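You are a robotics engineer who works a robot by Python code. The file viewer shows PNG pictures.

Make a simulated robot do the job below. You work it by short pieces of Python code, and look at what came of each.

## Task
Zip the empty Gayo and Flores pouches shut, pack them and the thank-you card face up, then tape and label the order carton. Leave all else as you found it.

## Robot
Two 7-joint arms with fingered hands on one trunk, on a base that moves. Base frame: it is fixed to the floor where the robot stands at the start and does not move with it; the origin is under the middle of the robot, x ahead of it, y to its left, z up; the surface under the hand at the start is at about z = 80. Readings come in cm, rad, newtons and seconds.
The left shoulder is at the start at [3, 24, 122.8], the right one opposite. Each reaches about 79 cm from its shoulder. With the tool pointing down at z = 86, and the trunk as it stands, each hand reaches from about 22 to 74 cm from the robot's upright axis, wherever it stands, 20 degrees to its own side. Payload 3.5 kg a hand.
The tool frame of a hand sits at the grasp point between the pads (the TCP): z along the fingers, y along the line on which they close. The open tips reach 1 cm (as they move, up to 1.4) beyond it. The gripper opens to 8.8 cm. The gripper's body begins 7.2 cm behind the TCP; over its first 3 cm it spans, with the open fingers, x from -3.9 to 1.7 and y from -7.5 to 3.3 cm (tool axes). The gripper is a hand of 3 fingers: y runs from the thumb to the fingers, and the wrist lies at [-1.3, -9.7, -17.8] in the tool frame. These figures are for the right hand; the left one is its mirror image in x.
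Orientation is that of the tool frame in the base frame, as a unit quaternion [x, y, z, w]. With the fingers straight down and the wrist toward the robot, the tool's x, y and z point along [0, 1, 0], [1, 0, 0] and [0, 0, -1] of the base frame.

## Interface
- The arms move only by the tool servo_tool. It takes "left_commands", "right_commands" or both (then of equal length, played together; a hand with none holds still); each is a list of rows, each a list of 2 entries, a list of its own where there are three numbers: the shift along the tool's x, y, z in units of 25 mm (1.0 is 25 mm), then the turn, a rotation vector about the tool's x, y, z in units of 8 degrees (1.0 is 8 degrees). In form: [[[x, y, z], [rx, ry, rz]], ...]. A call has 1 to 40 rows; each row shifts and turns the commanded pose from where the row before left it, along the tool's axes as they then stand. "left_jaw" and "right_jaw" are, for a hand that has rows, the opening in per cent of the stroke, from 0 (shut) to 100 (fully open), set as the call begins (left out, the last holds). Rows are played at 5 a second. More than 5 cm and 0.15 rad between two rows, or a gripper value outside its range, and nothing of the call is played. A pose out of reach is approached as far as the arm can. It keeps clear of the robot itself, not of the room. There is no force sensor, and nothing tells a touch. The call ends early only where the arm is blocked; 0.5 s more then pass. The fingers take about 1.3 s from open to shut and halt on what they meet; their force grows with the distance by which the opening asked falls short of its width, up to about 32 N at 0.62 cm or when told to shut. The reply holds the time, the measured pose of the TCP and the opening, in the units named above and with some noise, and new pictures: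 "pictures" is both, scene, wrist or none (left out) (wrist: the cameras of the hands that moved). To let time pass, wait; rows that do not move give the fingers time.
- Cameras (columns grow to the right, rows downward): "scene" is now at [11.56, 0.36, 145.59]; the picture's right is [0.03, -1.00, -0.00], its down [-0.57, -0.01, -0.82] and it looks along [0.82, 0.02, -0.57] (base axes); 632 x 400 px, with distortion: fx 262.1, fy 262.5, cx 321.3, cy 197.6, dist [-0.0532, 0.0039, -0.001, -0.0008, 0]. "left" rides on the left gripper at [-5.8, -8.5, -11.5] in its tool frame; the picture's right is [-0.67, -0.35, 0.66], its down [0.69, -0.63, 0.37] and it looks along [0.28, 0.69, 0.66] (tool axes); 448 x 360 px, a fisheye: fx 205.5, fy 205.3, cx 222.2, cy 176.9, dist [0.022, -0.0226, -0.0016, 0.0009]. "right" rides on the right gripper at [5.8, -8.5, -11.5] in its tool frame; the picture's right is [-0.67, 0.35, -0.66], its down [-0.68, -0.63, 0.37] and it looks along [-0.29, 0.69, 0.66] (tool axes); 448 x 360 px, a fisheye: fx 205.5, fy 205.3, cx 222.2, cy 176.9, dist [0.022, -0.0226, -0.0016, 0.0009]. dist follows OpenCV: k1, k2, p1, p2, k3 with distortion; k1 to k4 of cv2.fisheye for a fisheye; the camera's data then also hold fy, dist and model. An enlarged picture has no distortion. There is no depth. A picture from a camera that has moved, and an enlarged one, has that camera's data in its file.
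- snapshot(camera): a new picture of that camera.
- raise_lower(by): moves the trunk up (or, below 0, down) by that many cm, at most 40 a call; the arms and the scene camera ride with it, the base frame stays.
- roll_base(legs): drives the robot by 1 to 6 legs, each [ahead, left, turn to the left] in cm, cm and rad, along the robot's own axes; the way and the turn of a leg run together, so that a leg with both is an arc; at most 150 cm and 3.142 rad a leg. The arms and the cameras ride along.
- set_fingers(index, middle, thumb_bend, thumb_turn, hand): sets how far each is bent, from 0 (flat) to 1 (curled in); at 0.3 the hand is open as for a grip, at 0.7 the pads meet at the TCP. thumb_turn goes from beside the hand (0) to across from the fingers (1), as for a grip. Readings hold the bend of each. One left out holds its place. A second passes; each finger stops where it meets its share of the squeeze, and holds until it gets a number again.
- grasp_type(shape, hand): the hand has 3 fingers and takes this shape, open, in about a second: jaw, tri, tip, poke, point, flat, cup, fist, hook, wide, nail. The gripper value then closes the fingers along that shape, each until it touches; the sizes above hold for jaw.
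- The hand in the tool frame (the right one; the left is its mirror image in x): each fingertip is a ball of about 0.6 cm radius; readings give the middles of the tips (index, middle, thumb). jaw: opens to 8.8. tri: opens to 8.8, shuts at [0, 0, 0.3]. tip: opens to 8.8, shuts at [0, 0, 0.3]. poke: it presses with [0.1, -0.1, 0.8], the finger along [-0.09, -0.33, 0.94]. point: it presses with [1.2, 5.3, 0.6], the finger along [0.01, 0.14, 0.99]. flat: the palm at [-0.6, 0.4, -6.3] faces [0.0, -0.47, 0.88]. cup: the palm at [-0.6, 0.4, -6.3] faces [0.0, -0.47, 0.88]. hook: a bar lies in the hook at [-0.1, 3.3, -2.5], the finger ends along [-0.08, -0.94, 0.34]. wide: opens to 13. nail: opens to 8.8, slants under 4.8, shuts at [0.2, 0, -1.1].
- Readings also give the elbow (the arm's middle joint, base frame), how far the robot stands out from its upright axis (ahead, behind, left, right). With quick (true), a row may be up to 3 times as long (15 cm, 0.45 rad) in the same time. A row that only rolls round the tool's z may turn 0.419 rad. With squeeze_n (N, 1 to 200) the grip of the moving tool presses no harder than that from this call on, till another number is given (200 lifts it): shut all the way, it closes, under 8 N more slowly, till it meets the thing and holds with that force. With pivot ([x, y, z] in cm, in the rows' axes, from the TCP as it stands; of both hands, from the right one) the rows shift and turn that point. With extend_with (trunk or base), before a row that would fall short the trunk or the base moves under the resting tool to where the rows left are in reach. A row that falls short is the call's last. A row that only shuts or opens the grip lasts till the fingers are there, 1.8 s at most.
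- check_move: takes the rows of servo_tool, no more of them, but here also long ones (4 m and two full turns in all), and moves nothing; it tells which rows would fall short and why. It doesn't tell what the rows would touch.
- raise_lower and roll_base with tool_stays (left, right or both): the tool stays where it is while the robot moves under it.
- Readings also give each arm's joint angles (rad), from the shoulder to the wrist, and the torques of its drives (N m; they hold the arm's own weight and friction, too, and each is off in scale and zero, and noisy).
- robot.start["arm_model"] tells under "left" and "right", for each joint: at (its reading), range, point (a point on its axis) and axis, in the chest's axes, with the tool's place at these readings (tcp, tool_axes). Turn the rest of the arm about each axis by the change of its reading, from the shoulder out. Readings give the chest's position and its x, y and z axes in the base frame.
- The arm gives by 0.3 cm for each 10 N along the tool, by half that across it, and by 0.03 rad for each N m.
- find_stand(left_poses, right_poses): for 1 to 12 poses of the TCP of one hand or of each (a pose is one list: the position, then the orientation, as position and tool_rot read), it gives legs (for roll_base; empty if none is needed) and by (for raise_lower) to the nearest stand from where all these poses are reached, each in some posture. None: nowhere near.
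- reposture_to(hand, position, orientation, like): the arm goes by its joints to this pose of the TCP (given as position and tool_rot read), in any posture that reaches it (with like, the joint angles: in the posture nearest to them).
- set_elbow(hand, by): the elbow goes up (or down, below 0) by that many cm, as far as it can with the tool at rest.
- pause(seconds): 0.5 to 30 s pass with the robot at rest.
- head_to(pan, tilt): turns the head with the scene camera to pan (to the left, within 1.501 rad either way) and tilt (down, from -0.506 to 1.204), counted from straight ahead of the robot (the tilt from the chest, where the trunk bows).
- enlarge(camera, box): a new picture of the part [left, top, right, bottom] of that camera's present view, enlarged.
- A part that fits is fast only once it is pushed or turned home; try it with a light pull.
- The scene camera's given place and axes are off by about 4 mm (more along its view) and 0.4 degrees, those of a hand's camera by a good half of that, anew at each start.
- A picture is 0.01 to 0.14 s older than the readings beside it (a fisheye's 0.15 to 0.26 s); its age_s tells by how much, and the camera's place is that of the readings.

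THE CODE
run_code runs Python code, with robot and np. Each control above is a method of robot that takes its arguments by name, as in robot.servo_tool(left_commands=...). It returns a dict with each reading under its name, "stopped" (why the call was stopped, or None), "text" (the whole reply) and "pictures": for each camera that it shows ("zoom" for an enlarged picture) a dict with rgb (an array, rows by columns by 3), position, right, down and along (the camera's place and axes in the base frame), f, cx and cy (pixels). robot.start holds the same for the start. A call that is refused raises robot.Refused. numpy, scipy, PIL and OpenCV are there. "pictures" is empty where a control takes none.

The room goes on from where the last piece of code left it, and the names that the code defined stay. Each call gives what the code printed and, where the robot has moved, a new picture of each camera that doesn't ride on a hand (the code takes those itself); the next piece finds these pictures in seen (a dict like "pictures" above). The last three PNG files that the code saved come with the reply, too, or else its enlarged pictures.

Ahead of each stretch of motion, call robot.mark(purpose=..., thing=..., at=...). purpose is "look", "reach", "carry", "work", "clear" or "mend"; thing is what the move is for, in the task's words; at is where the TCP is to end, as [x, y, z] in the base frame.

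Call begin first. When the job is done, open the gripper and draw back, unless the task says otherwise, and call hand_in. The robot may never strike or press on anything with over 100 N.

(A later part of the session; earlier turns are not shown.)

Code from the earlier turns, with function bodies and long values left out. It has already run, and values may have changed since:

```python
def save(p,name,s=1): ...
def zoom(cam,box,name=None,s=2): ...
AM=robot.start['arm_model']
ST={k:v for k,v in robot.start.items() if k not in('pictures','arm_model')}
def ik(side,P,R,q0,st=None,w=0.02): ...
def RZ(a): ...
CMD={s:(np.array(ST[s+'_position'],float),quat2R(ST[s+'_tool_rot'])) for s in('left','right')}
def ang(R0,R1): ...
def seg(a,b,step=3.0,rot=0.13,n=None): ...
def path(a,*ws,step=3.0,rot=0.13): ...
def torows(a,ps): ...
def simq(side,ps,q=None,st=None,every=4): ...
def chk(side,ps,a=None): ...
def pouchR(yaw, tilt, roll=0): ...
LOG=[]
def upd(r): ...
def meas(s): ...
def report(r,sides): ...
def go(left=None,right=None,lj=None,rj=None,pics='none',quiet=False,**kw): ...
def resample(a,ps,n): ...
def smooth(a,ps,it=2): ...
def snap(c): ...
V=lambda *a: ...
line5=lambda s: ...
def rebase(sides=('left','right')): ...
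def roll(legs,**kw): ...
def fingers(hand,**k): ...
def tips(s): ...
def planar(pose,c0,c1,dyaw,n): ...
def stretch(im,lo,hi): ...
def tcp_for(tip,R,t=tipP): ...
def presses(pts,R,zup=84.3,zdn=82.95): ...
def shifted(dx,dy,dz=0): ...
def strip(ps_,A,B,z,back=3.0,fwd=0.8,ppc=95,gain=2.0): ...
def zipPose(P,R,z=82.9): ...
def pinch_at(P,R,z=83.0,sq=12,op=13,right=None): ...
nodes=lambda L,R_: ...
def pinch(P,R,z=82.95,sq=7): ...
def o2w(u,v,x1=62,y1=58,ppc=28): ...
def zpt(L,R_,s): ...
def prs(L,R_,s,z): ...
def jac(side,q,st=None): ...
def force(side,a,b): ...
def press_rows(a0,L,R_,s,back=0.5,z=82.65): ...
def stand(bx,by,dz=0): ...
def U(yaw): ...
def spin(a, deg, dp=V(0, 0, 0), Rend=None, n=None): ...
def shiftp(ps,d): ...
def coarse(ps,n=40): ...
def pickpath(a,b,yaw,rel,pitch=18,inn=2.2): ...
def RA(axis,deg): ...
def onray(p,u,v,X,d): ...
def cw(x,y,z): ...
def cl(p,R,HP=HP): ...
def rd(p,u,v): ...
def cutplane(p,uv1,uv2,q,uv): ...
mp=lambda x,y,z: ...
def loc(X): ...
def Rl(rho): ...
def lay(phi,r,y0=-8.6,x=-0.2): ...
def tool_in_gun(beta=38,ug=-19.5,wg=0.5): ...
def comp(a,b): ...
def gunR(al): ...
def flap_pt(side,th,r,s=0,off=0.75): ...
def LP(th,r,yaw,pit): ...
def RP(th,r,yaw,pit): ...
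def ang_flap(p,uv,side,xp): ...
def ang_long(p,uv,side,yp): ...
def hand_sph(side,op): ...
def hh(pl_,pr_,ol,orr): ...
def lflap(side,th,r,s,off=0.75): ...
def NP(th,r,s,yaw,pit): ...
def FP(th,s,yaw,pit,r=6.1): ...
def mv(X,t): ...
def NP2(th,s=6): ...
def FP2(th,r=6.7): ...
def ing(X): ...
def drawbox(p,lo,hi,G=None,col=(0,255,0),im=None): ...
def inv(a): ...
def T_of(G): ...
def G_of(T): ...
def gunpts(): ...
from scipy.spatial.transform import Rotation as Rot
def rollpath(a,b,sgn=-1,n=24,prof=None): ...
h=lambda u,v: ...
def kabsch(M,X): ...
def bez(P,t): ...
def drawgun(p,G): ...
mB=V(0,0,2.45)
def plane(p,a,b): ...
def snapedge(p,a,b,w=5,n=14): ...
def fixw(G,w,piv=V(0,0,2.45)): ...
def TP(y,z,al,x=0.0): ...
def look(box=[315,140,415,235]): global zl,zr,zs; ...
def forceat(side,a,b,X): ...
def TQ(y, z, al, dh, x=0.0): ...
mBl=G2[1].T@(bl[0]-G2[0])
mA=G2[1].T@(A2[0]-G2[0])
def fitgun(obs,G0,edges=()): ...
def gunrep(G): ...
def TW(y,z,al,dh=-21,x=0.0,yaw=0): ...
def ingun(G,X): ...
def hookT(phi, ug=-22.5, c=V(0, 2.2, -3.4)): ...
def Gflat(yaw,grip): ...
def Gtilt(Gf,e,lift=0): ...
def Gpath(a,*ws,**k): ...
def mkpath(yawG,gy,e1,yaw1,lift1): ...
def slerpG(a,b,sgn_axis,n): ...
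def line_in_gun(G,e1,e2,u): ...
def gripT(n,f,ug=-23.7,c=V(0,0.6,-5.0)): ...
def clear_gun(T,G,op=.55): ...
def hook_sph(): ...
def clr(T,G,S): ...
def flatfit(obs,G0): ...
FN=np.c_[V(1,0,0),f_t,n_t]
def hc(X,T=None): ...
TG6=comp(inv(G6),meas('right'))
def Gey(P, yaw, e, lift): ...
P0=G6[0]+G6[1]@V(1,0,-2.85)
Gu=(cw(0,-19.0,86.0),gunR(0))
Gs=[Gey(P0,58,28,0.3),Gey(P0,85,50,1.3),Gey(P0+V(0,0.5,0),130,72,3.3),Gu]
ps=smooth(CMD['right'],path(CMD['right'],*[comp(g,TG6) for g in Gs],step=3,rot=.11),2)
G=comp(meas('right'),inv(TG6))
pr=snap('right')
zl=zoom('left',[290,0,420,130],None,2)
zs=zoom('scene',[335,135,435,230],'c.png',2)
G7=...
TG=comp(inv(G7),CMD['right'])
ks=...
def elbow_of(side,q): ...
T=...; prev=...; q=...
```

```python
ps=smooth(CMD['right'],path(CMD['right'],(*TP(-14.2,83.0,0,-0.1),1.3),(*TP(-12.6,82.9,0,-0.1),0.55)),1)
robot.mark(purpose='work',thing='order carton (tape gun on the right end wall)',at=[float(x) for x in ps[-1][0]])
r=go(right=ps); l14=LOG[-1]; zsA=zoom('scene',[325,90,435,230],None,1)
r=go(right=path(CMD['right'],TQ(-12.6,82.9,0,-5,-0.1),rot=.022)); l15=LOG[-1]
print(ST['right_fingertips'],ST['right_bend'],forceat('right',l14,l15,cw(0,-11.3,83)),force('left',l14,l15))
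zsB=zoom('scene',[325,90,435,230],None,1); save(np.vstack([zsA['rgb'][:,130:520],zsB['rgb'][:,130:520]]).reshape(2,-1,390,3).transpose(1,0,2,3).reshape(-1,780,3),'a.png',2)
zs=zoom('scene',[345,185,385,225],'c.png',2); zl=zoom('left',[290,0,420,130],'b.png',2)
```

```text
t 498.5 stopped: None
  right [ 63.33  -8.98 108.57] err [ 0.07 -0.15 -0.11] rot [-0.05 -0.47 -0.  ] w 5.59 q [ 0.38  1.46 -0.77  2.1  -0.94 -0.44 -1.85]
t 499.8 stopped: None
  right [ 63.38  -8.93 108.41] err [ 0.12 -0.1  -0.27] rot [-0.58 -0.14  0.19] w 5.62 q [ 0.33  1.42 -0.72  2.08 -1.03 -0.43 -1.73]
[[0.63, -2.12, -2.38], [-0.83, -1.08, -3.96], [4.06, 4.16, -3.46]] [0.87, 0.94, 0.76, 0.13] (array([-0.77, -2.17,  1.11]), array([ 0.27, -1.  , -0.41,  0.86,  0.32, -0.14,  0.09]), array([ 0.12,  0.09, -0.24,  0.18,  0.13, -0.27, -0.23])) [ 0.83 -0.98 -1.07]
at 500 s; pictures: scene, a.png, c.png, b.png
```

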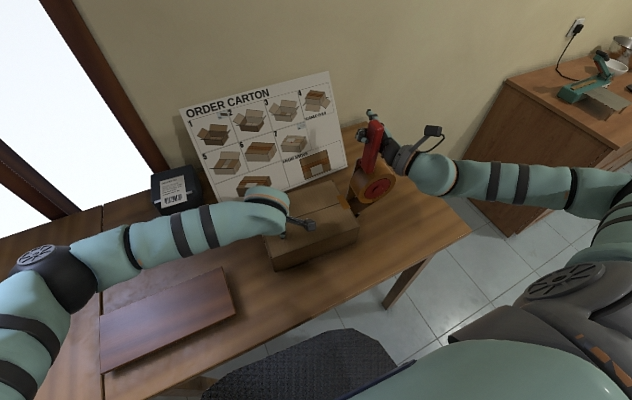

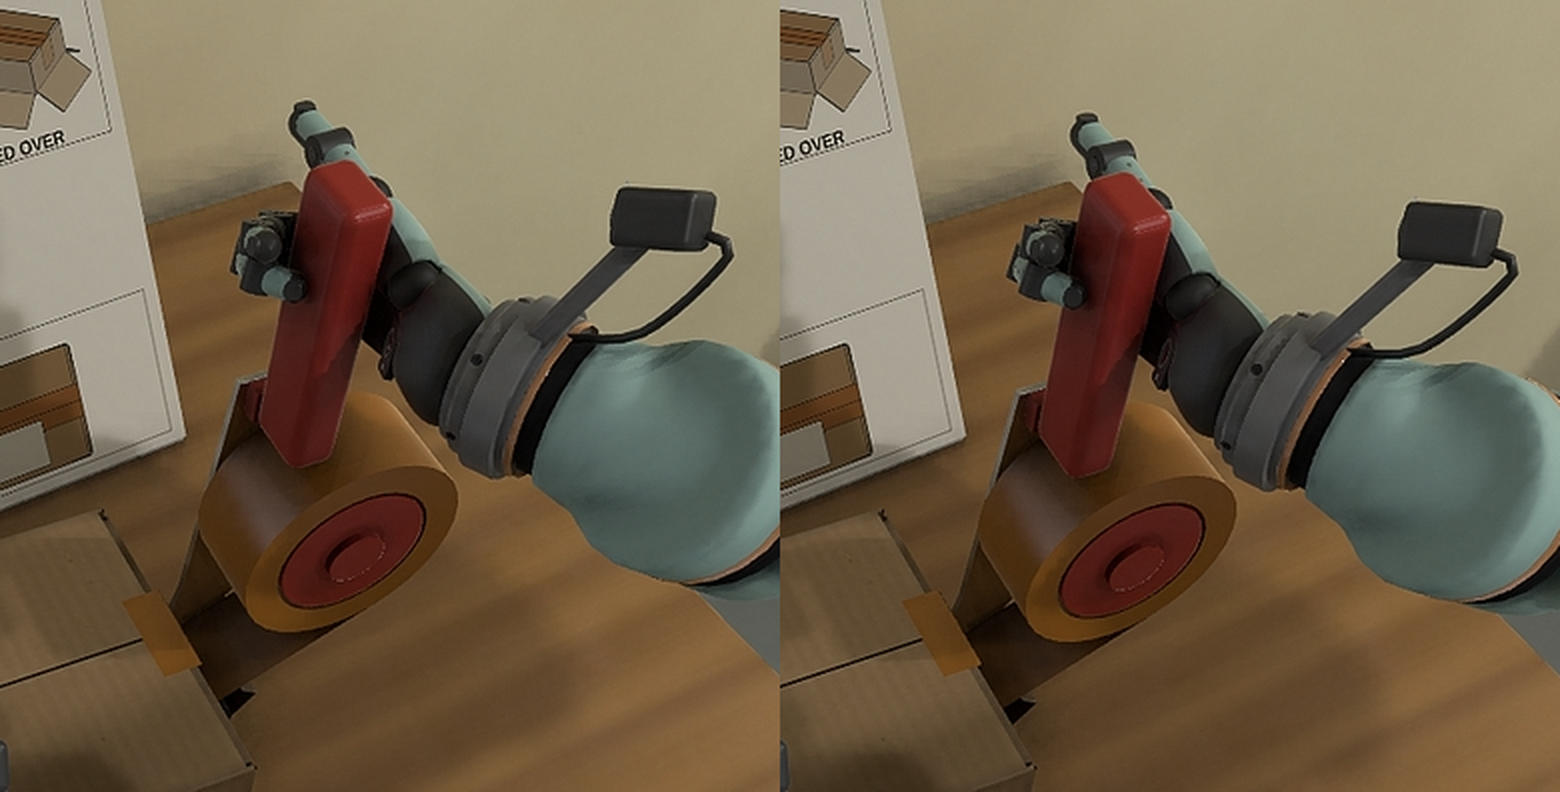

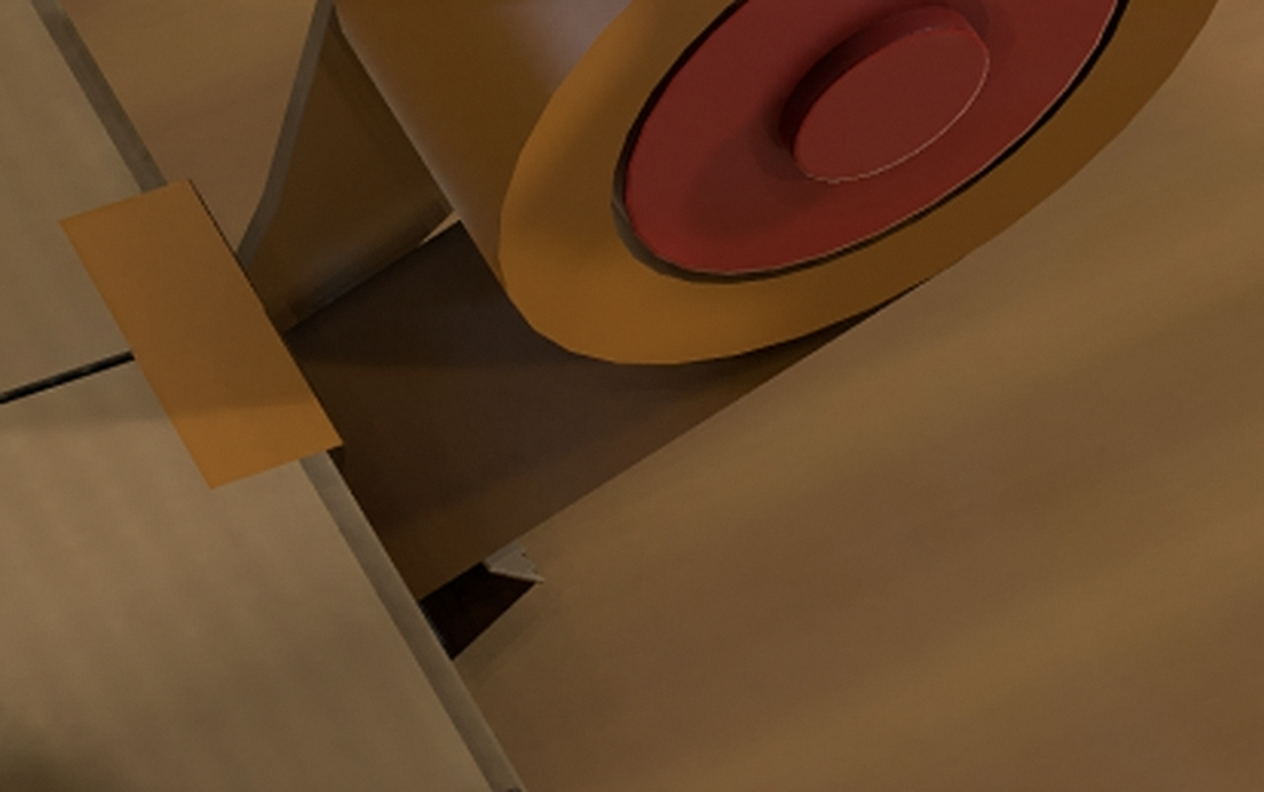

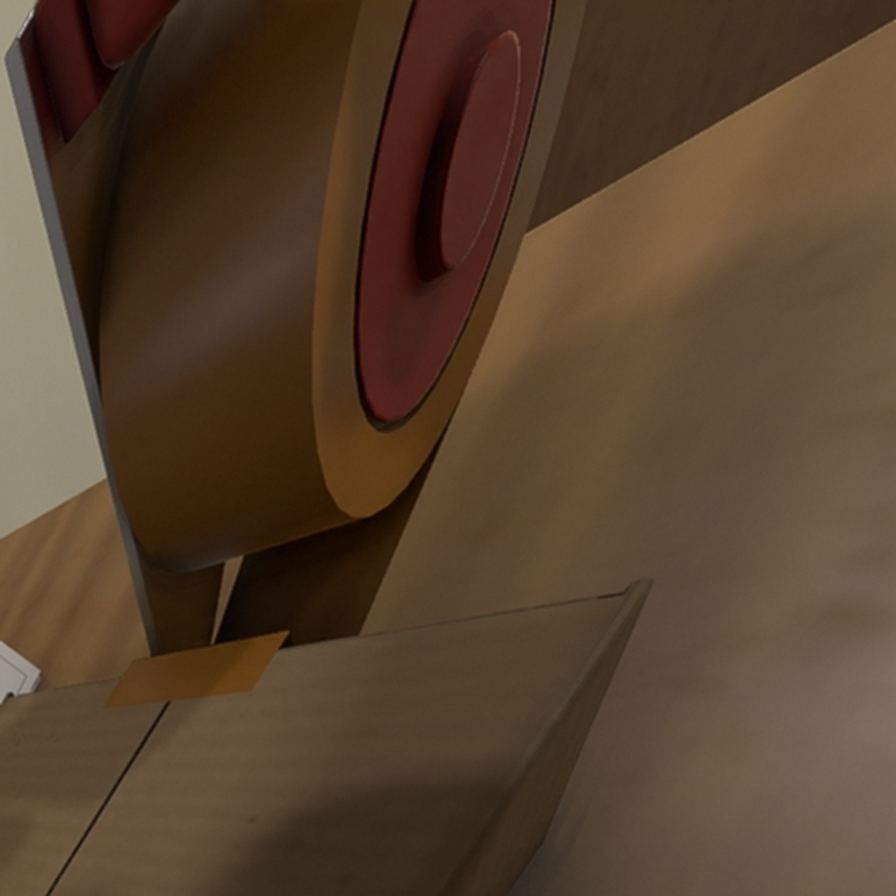

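```python
def TR(y,z,al,dh=0,x=-0.1,yaw=0):
    G=(cw(x,y,z),RZ(yaw)@gunR(al)); p,R=comp(G,TG); c=G[0]+G[1]@V(-23.5,3.9,0); Q=RA(G[1][:,2],dh); return c+Q@(p-c),Q@R
print(TR(-12.6,82.6,0,-5)[0],CMD['right'][0])
r=go(right=path(CMD['right'],TR(-12.6,82.7,0,-9.5),rot=.022)); l16=LOG[-1]
print(ST['right_fingertips'],ST['right_bend'],forceat('right',l14,l16,cw(0,-11.3,83)),force('left',l14,l16))
zsA=zoom('scene',[345,185,385,225],None,1)
r=go(right=path(CMD['right'],(*TR(-12.6,83.8,0,-9.5),.4))); l17=LOG[-1]
print(ST['right_fingertips'],ST['right_bend'],forceat('right',l14,l17,cw(0,-11.3,84)),force('left',l14,l17))
zsB=zoom('scene',[345,185,385,225],None,1); save(np.hstack([zsA['rgb'],zsB['rgb']]),'a.png',1.2)
zs=zoom('scene',[325,90,435,230],'c.png',2); zl=zoom('left',[290,0,420,130],'b.png',2)
```

```text
[ 63.26  -9.04 108.79] [ 63.26  -8.83 108.68]
t 501.0 stopped: None
  right [ 63.31  -9.57 109.16] err [ 0.05 -0.3  -0.08] rot [-0.68 -0.41  0.21] w 5.61 q [ 0.27  1.39 -0.65  2.06 -1.15 -0.41 -1.59]
[[0.63, -2.12, -2.38], [-0.83, -1.08, -3.96], [4.06, 4.16, -3.46]] [0.87, 0.94, 0.76, 0.13] (array([ 1.21, -1.27, -1.17]), array([ 0.38, -0.38, -0.47,  1.3 ,  0.37, -0.12,  0.25]), array([ 0.23,  0.2 , -0.44,  0.26,  0.06, -0.43, -0.2 ])) [ 0.5  -0.67 -0.65]
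t 502.0 stopped: None
  right [ 63.33  -9.45 110.27] err [ 0.07 -0.18 -0.07] rot [-0.68 -0.41  0.21] w 5.61 q [ 0.28  1.42 -0.64  2.09 -1.09 -0.42 -1.61]
[[0.63, -2.12, -2.38], [-0.83, -1.08, -3.96], [4.06, 4.16, -3.46]] [0.87, 0.94, 0.76, 0.13] (array([ 0.59, -0.64, -0.23]), array([-0.27, -0.34,  0.02,  0.5 ,  0.23,  0.03,  0.22]), array([-0.21, -0.04,  0.16,  0.04,  0.07, -0.16,  0.01])) [ 0.48 -0.48 -0.54]
at 502 s; pictures: scene, a.png, c.png, b.png
```

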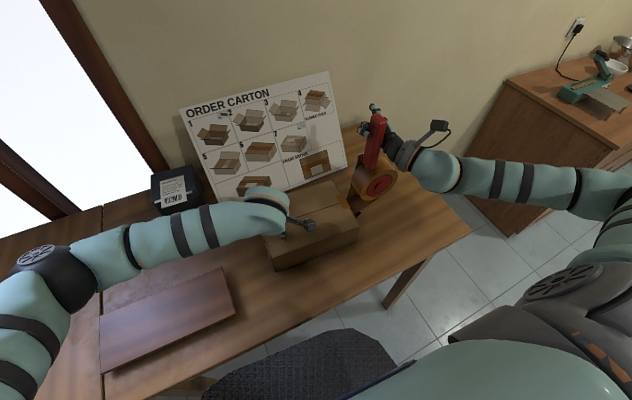

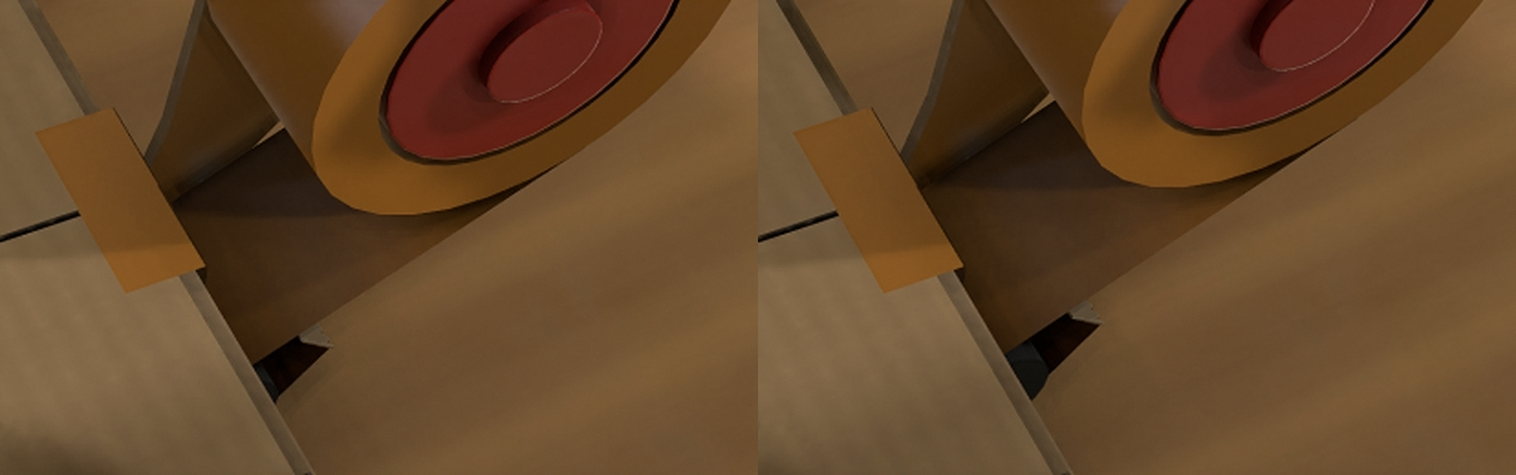

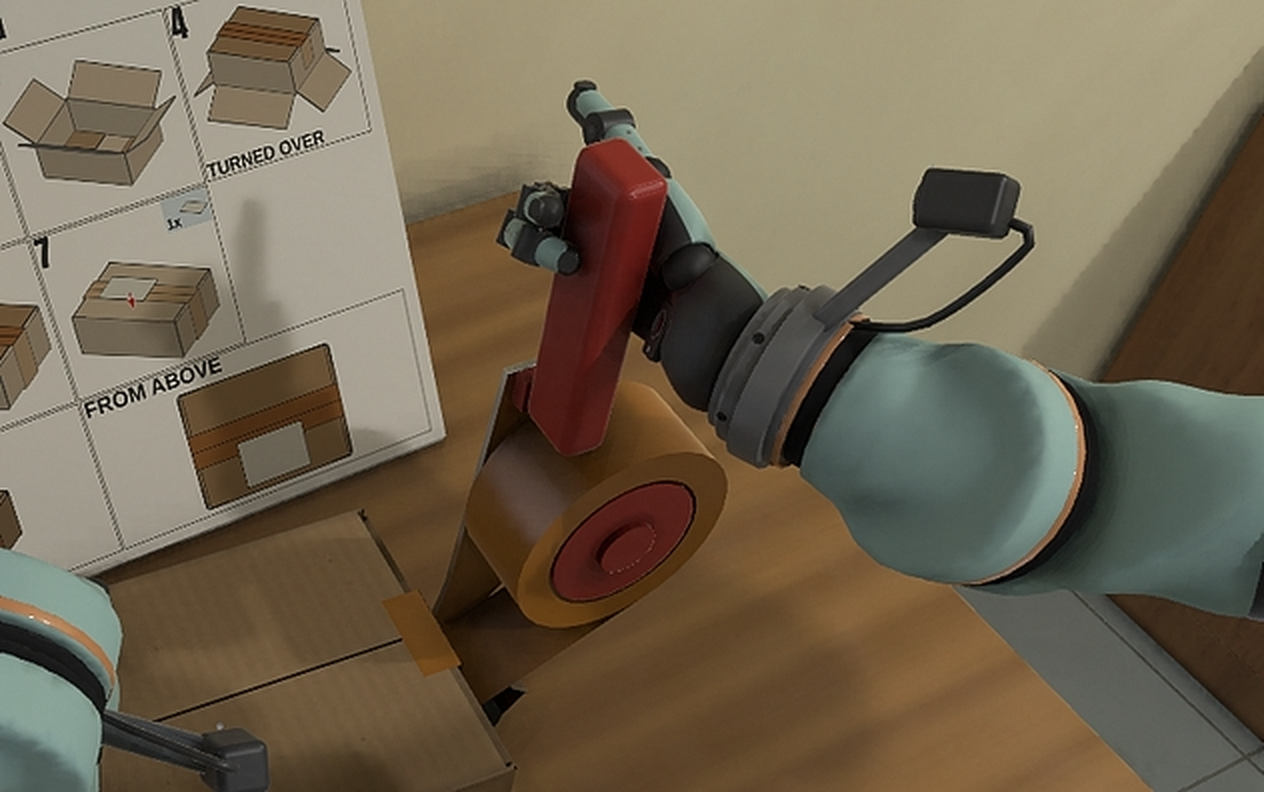

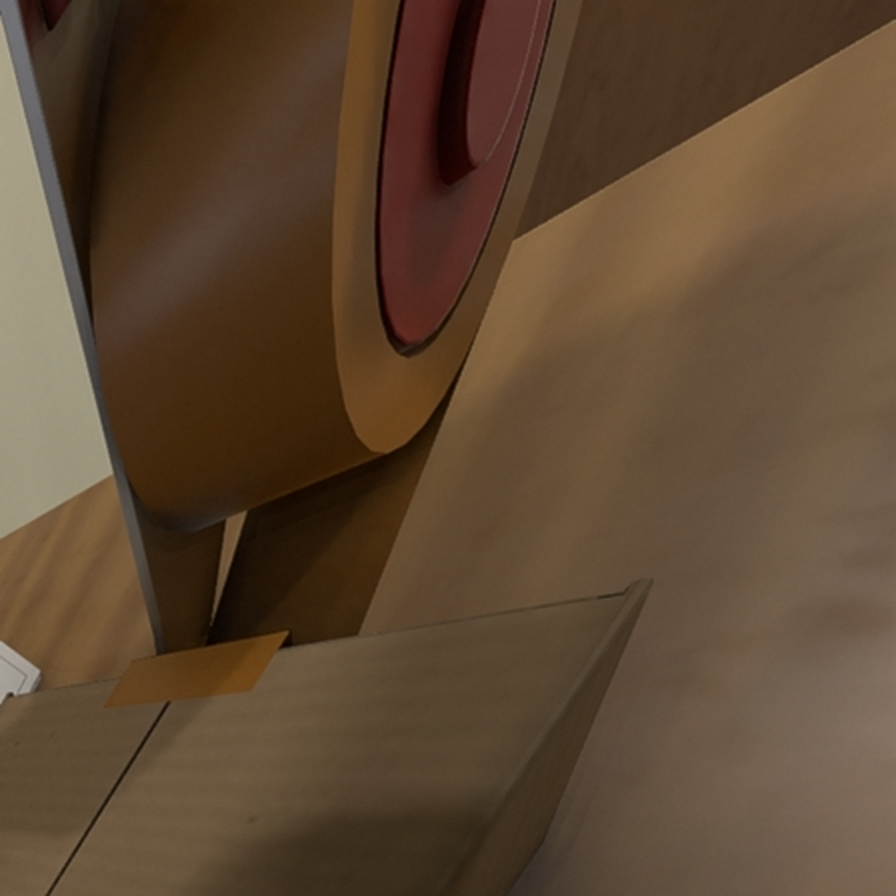

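```python
r=go(right=path(CMD['right'],TR(-12.6,82.9,0,-17),rot=.03)); l18=LOG[-1]
print(ST['right_fingertips'],ST['right_bend'],forceat('right',l14,l18,cw(0,-11.3,83)),force('left',l14,l18))
zsB=zoom('scene',[345,185,385,225],'a.png',2)
zs=zoom('scene',[325,90,435,230],'c.png',2)
```

```text
t 503.4 stopped: None
  right [ 63.2   -9.97 109.69] err [-0.06 -0.27 -0.29] rot [-1.36 -0.14  0.12] w 5.5 q [ 0.22  1.34 -0.58  2.05 -1.25 -0.41 -1.42]
[[0.83, -2.09, -2.61], [-0.77, -1.04, -3.9], [4.06, 4.16, -3.46]] [0.88, 0.94, 0.76, 0.13] (array([-1.8 , -5.08,  2.7 ]), array([ 0.29, -2.34, -0.74,  1.58,  0.6 ,  0.14,  0.62]), array([-0.01,  0.02, -0.04,  0.06,  0.11, -0.1 , -0.13])) [ 0.87 -0.96 -1.05]
at 503 s; pictures: scene, a.png, c.png
```

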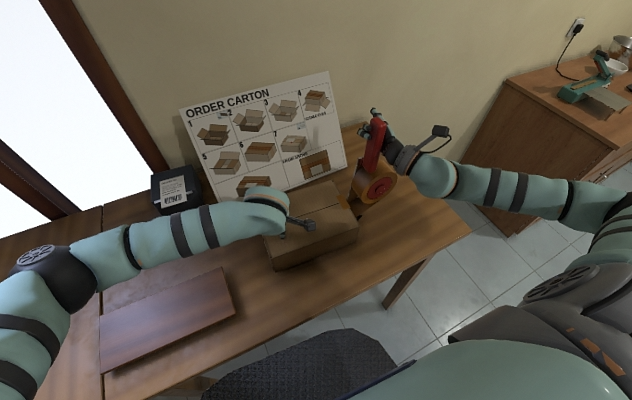

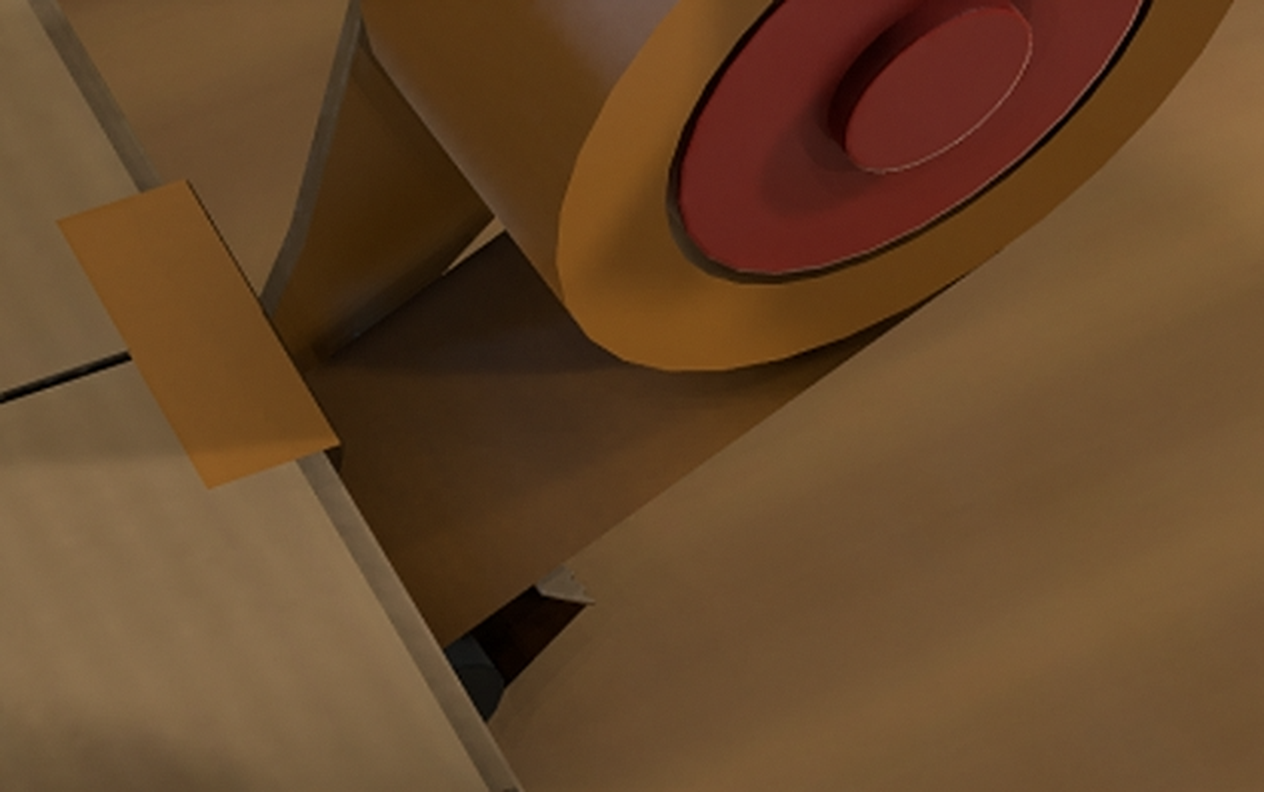

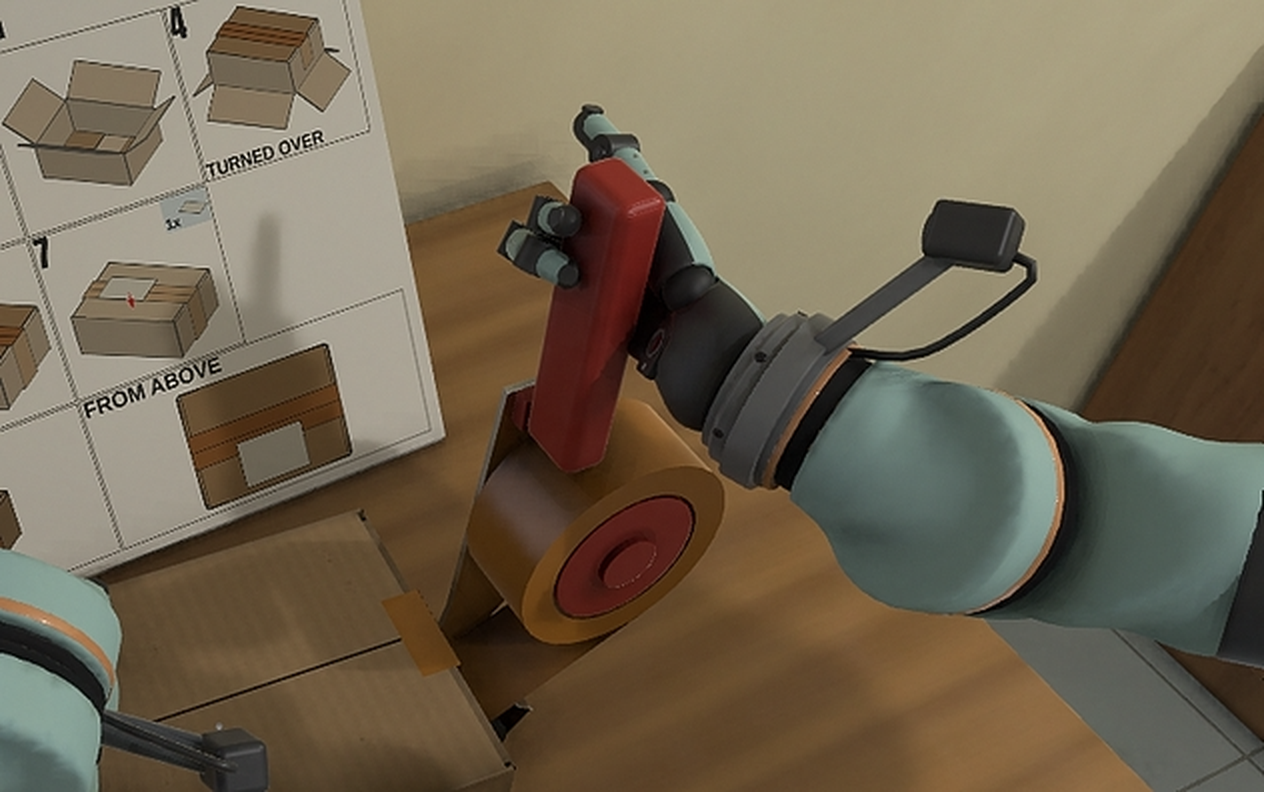

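```python
zl=zoom('left',[290,0,420,130],'b.png',2); zs2=zoom('scene',[335,135,435,230],'c.png',2)
```

```text
at 503 s; pictures: b.png, c.png
```

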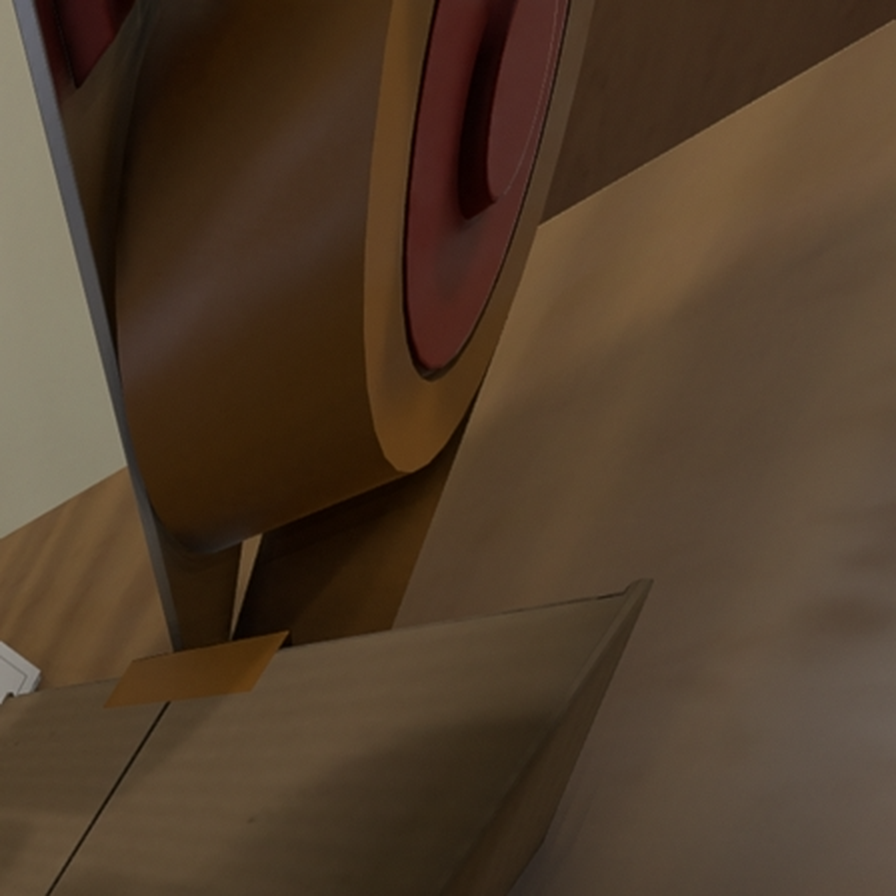

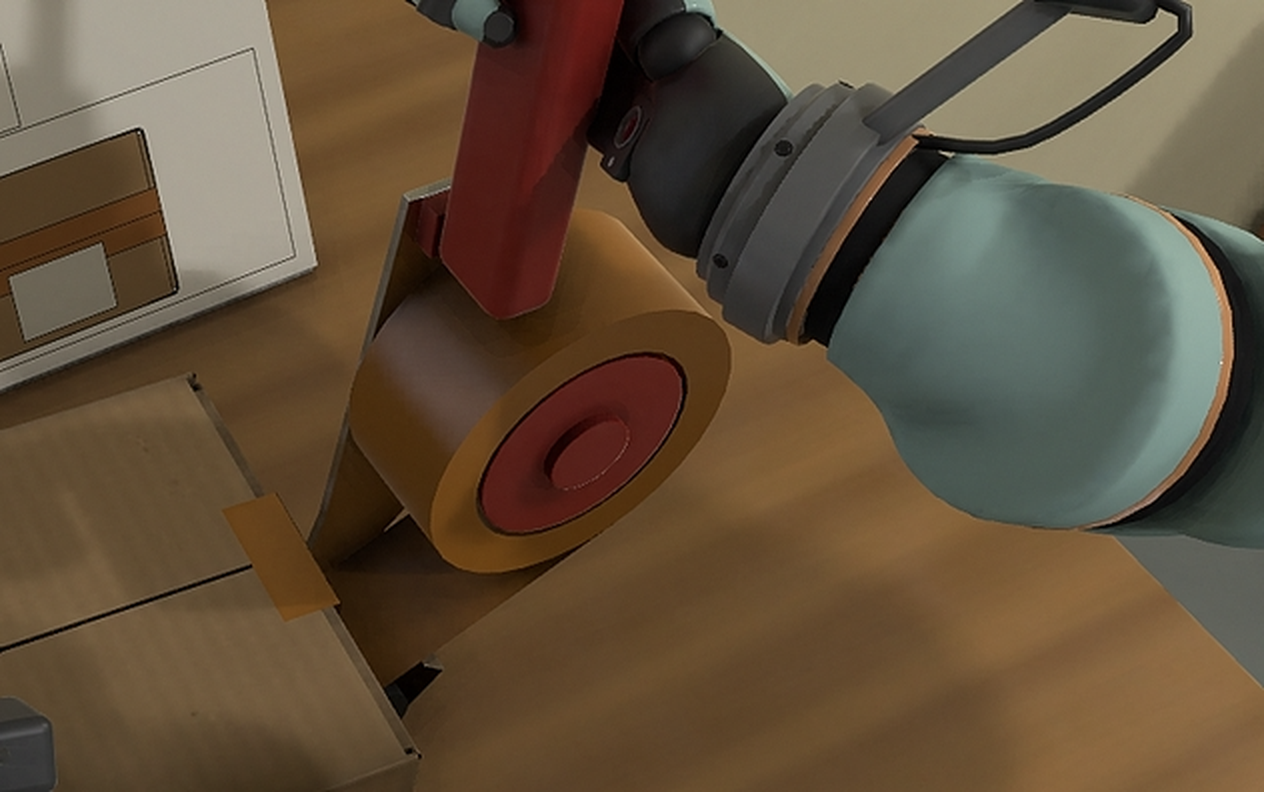

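```python
G8=fitgun([(zs2,mA,590,454),(zl,mA,523,92),(zsB,mBl,594,603)],(cw(0,-12.6,83),gunR(0)),[(zs2,(624,225),(700,301)),(zl,(228,547),(395,474)),(zs2,(360,445),(426,532))])
save(drawgun(zs2,G8),'c.png')
T=meas('right'); print('axes in (x,f,n)',(FN.T@T[1].T@G8[1]).round(2)); print([ingun(G8,t) for t in tips('right')],loc(G8[0]+G8[1]@V(0,0,2.45)),loc(G8[0]+G8[1]@V(0,0,-2.45)))
```

```text
res [0.13 0.09 0.05] [ 0.   -0.04  0.01]
roller [ -0.95 -13.24  82.3 ] alpha -0.4 w yaw 4.5 pitch 1.8 TCP in gun [-27.5   -0.33  -3.29] tool z in gun [-0.4  -0.75 -0.53]
axes in (x,f,n) [[-0.81  0.56 -0.19]
 [ 0.2  -0.04 -0.98]
 [-0.56 -0.83 -0.08]]
[array([-28.04,   1.35,  -0.33]), array([-25.78,   1.8 ,  -0.22]), array([-27.6 ,   6.  ,  -5.66])] [ -3.4  -13.43  82.38] [  1.49 -13.05  82.23]
at 503 s; pictures: c.png
```

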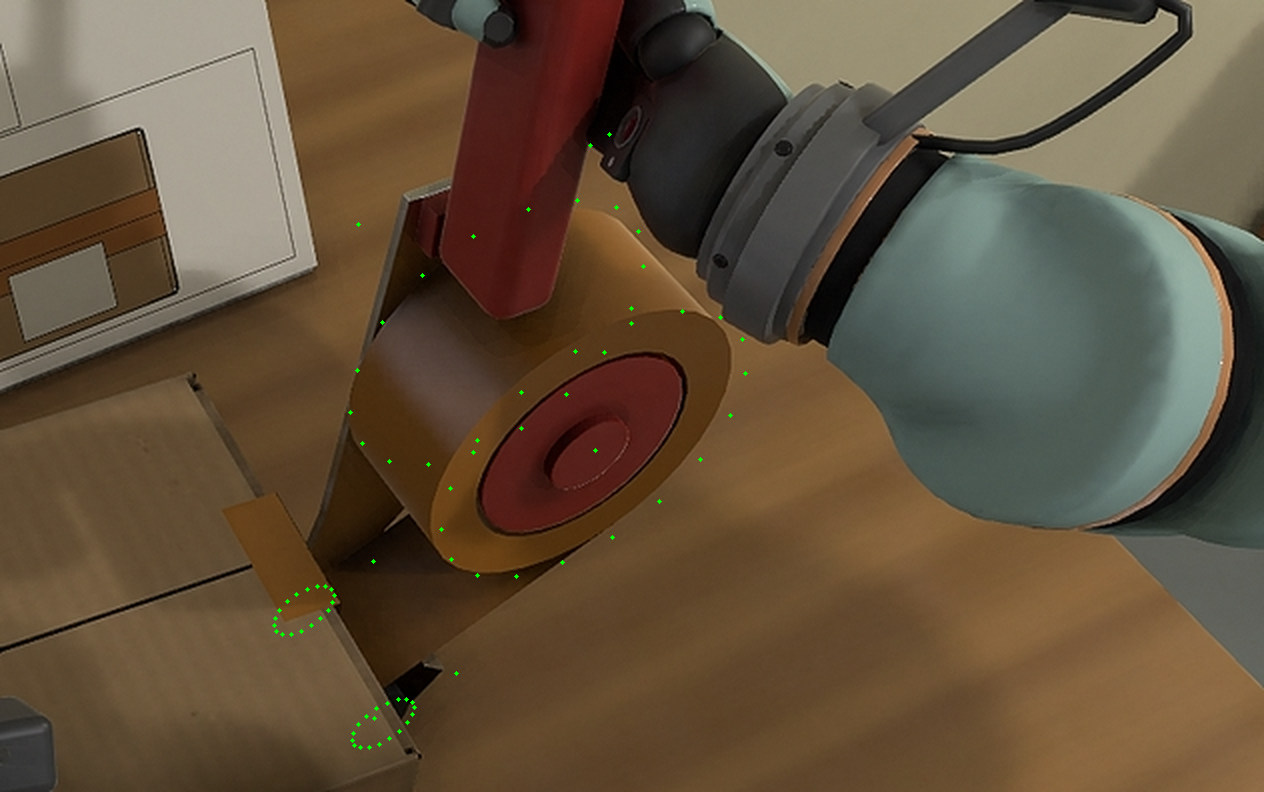

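```python
ps=path(CMD['right'],(*TR(-12.6,83.9,0,-17,0.5,-2.5),.35),(*TR(-12.6,85.0,0,-17,0.8,-4),.4))
r=go(right=ps); l19=LOG[-1]
print(ST['right_fingertips'],ST['right_bend'],forceat('right',l14,l19,cw(0,-11.3,85)),force('left',l14,l19))
zsB=zoom('scene',[345,185,385,225],'a.png',2); zl=zoom('left',[290,0,420,130],'b.png',2)
zs=zoom('scene',[325,90,435,230],'c.png',2)
```

```text
t 505.3 stopped: None
  right [ 64.25 -10.12 111.91] err [ 0.1  -0.19 -0.17] rot [-1.55 -0.11  0.42] w 5.49 q [ 0.29  1.39 -0.62  2.1  -0.93 -0.49 -1.64]
[[0.83, -2.09, -2.61], [-0.77, -1.04, -3.9], [4.06, 4.16, -3.46]] [0.88, 0.94, 0.76, 0.13] (array([ 0.16, -3.23, -0.4 ]), array([ 0.43, -1.46,  0.03,  1.73,  0.44,  0.18,  0.55]), array([-0.09, -0.  ,  0.  ,  0.18, -0.01, -0.21, -0.19])) [ 0.19 -0.09 -0.19]
at 505 s; pictures: scene, a.png, b.png, c.png
```

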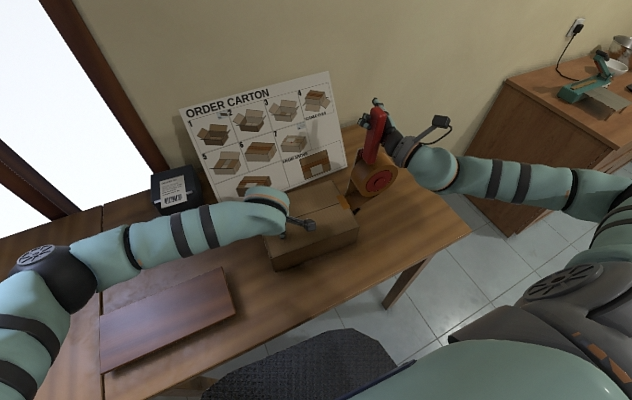

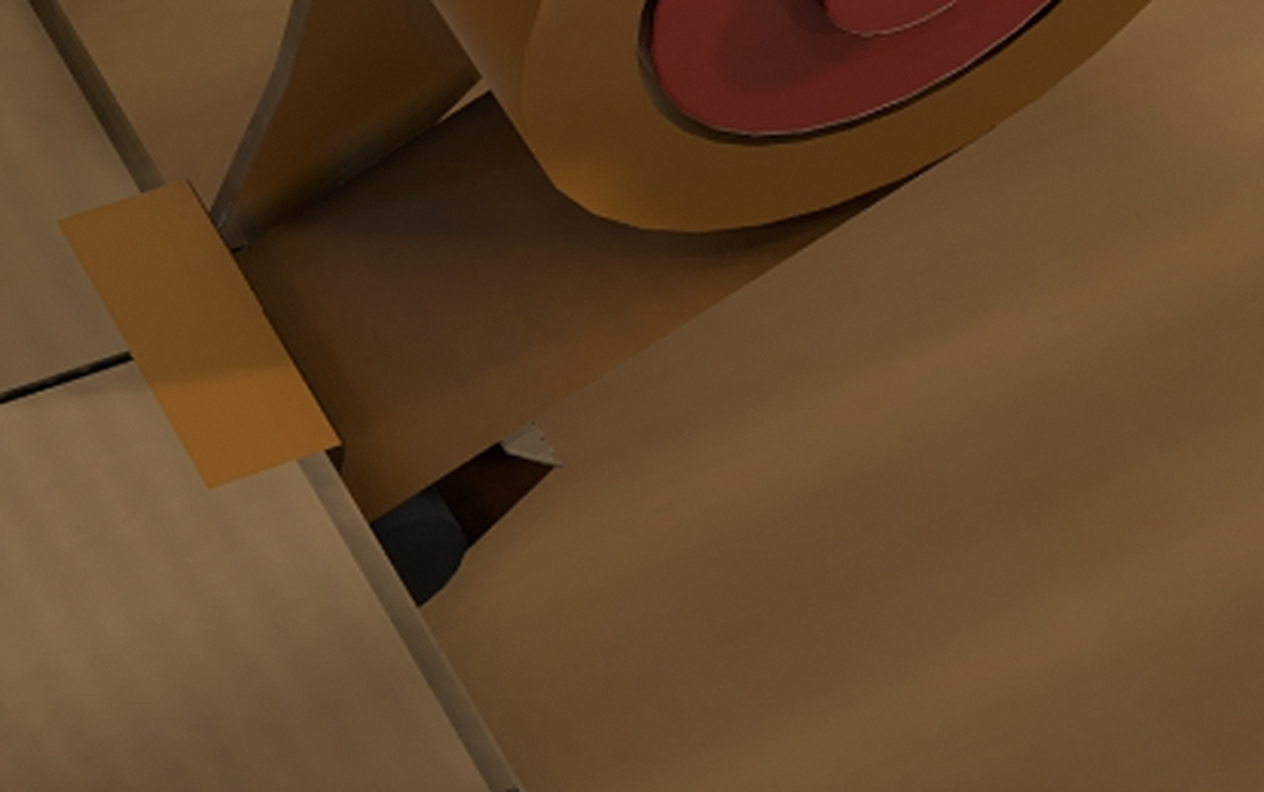

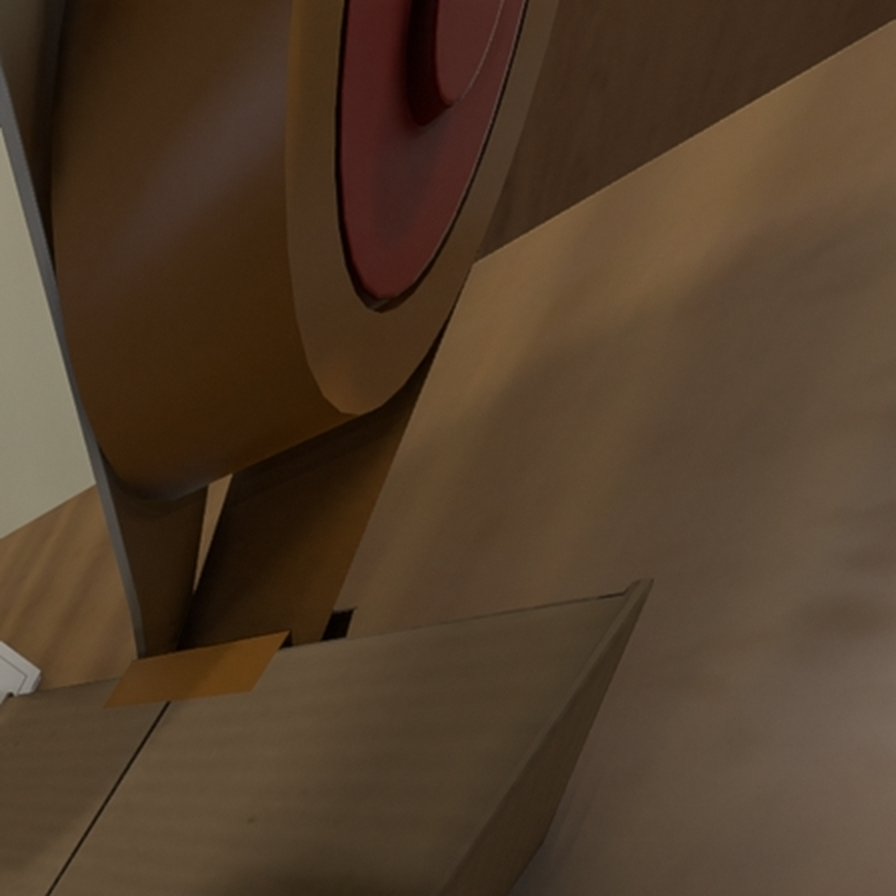

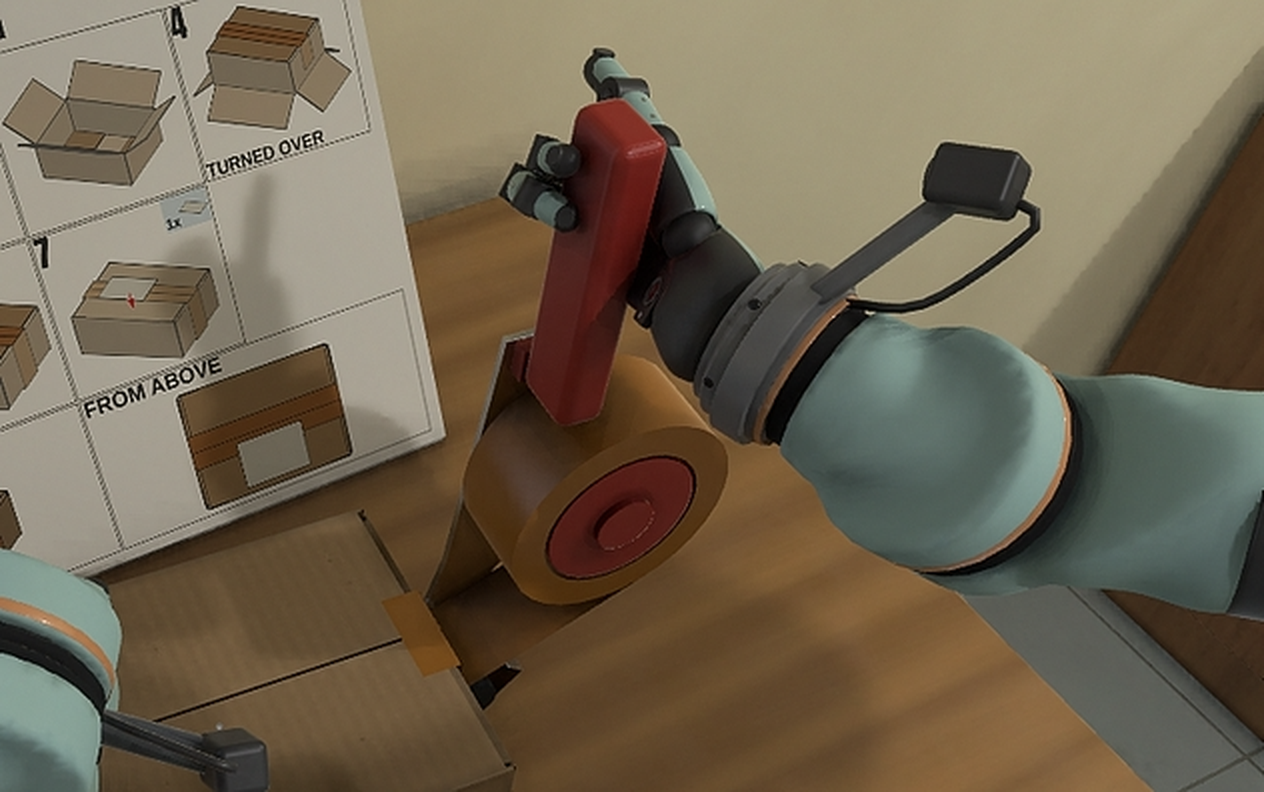

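```python
ps=path(CMD['right'],(*TR(-12.6,87.5,0,-17,0.6,-4),.45))
r=go(right=ps); l20=LOG[-1]
print(ST['right_fingertips'],ST['right_bend'],forceat('right',l14,l20,cw(0,-11.3,87)),force('left',l14,l20))
zsB=zoom('scene',[345,178,385,218],'a.png',2); zl=zoom('left',[290,0,420,130],'b.png',2)
zs2=zoom('scene',[335,130,435,225],'c.png',2)
```

```text
t 506.8 stopped: None
  right [ 64.   -10.04 114.52] err [ 0.05 -0.11 -0.06] rot [-1.49 -0.18  0.44] w 5.53 q [ 0.32  1.46 -0.61  2.15 -0.82 -0.51 -1.67]
[[0.91, -2.11, -2.62], [-0.77, -1.04, -3.9], [4.06, 4.16, -3.46]] [0.88, 0.94, 0.76, 0.13] (array([-0.44, -2.46, -0.19]), array([ 0.58, -1.07,  0.24,  0.93,  0.38,  0.2 ,  0.61]), array([ 0.02,  0.01,  0.  , -0.08,  0.1 ,  0.02,  0.09])) [ 0.46 -0.43 -0.48]
at 507 s; pictures: scene, a.png, b.png, c.png
```

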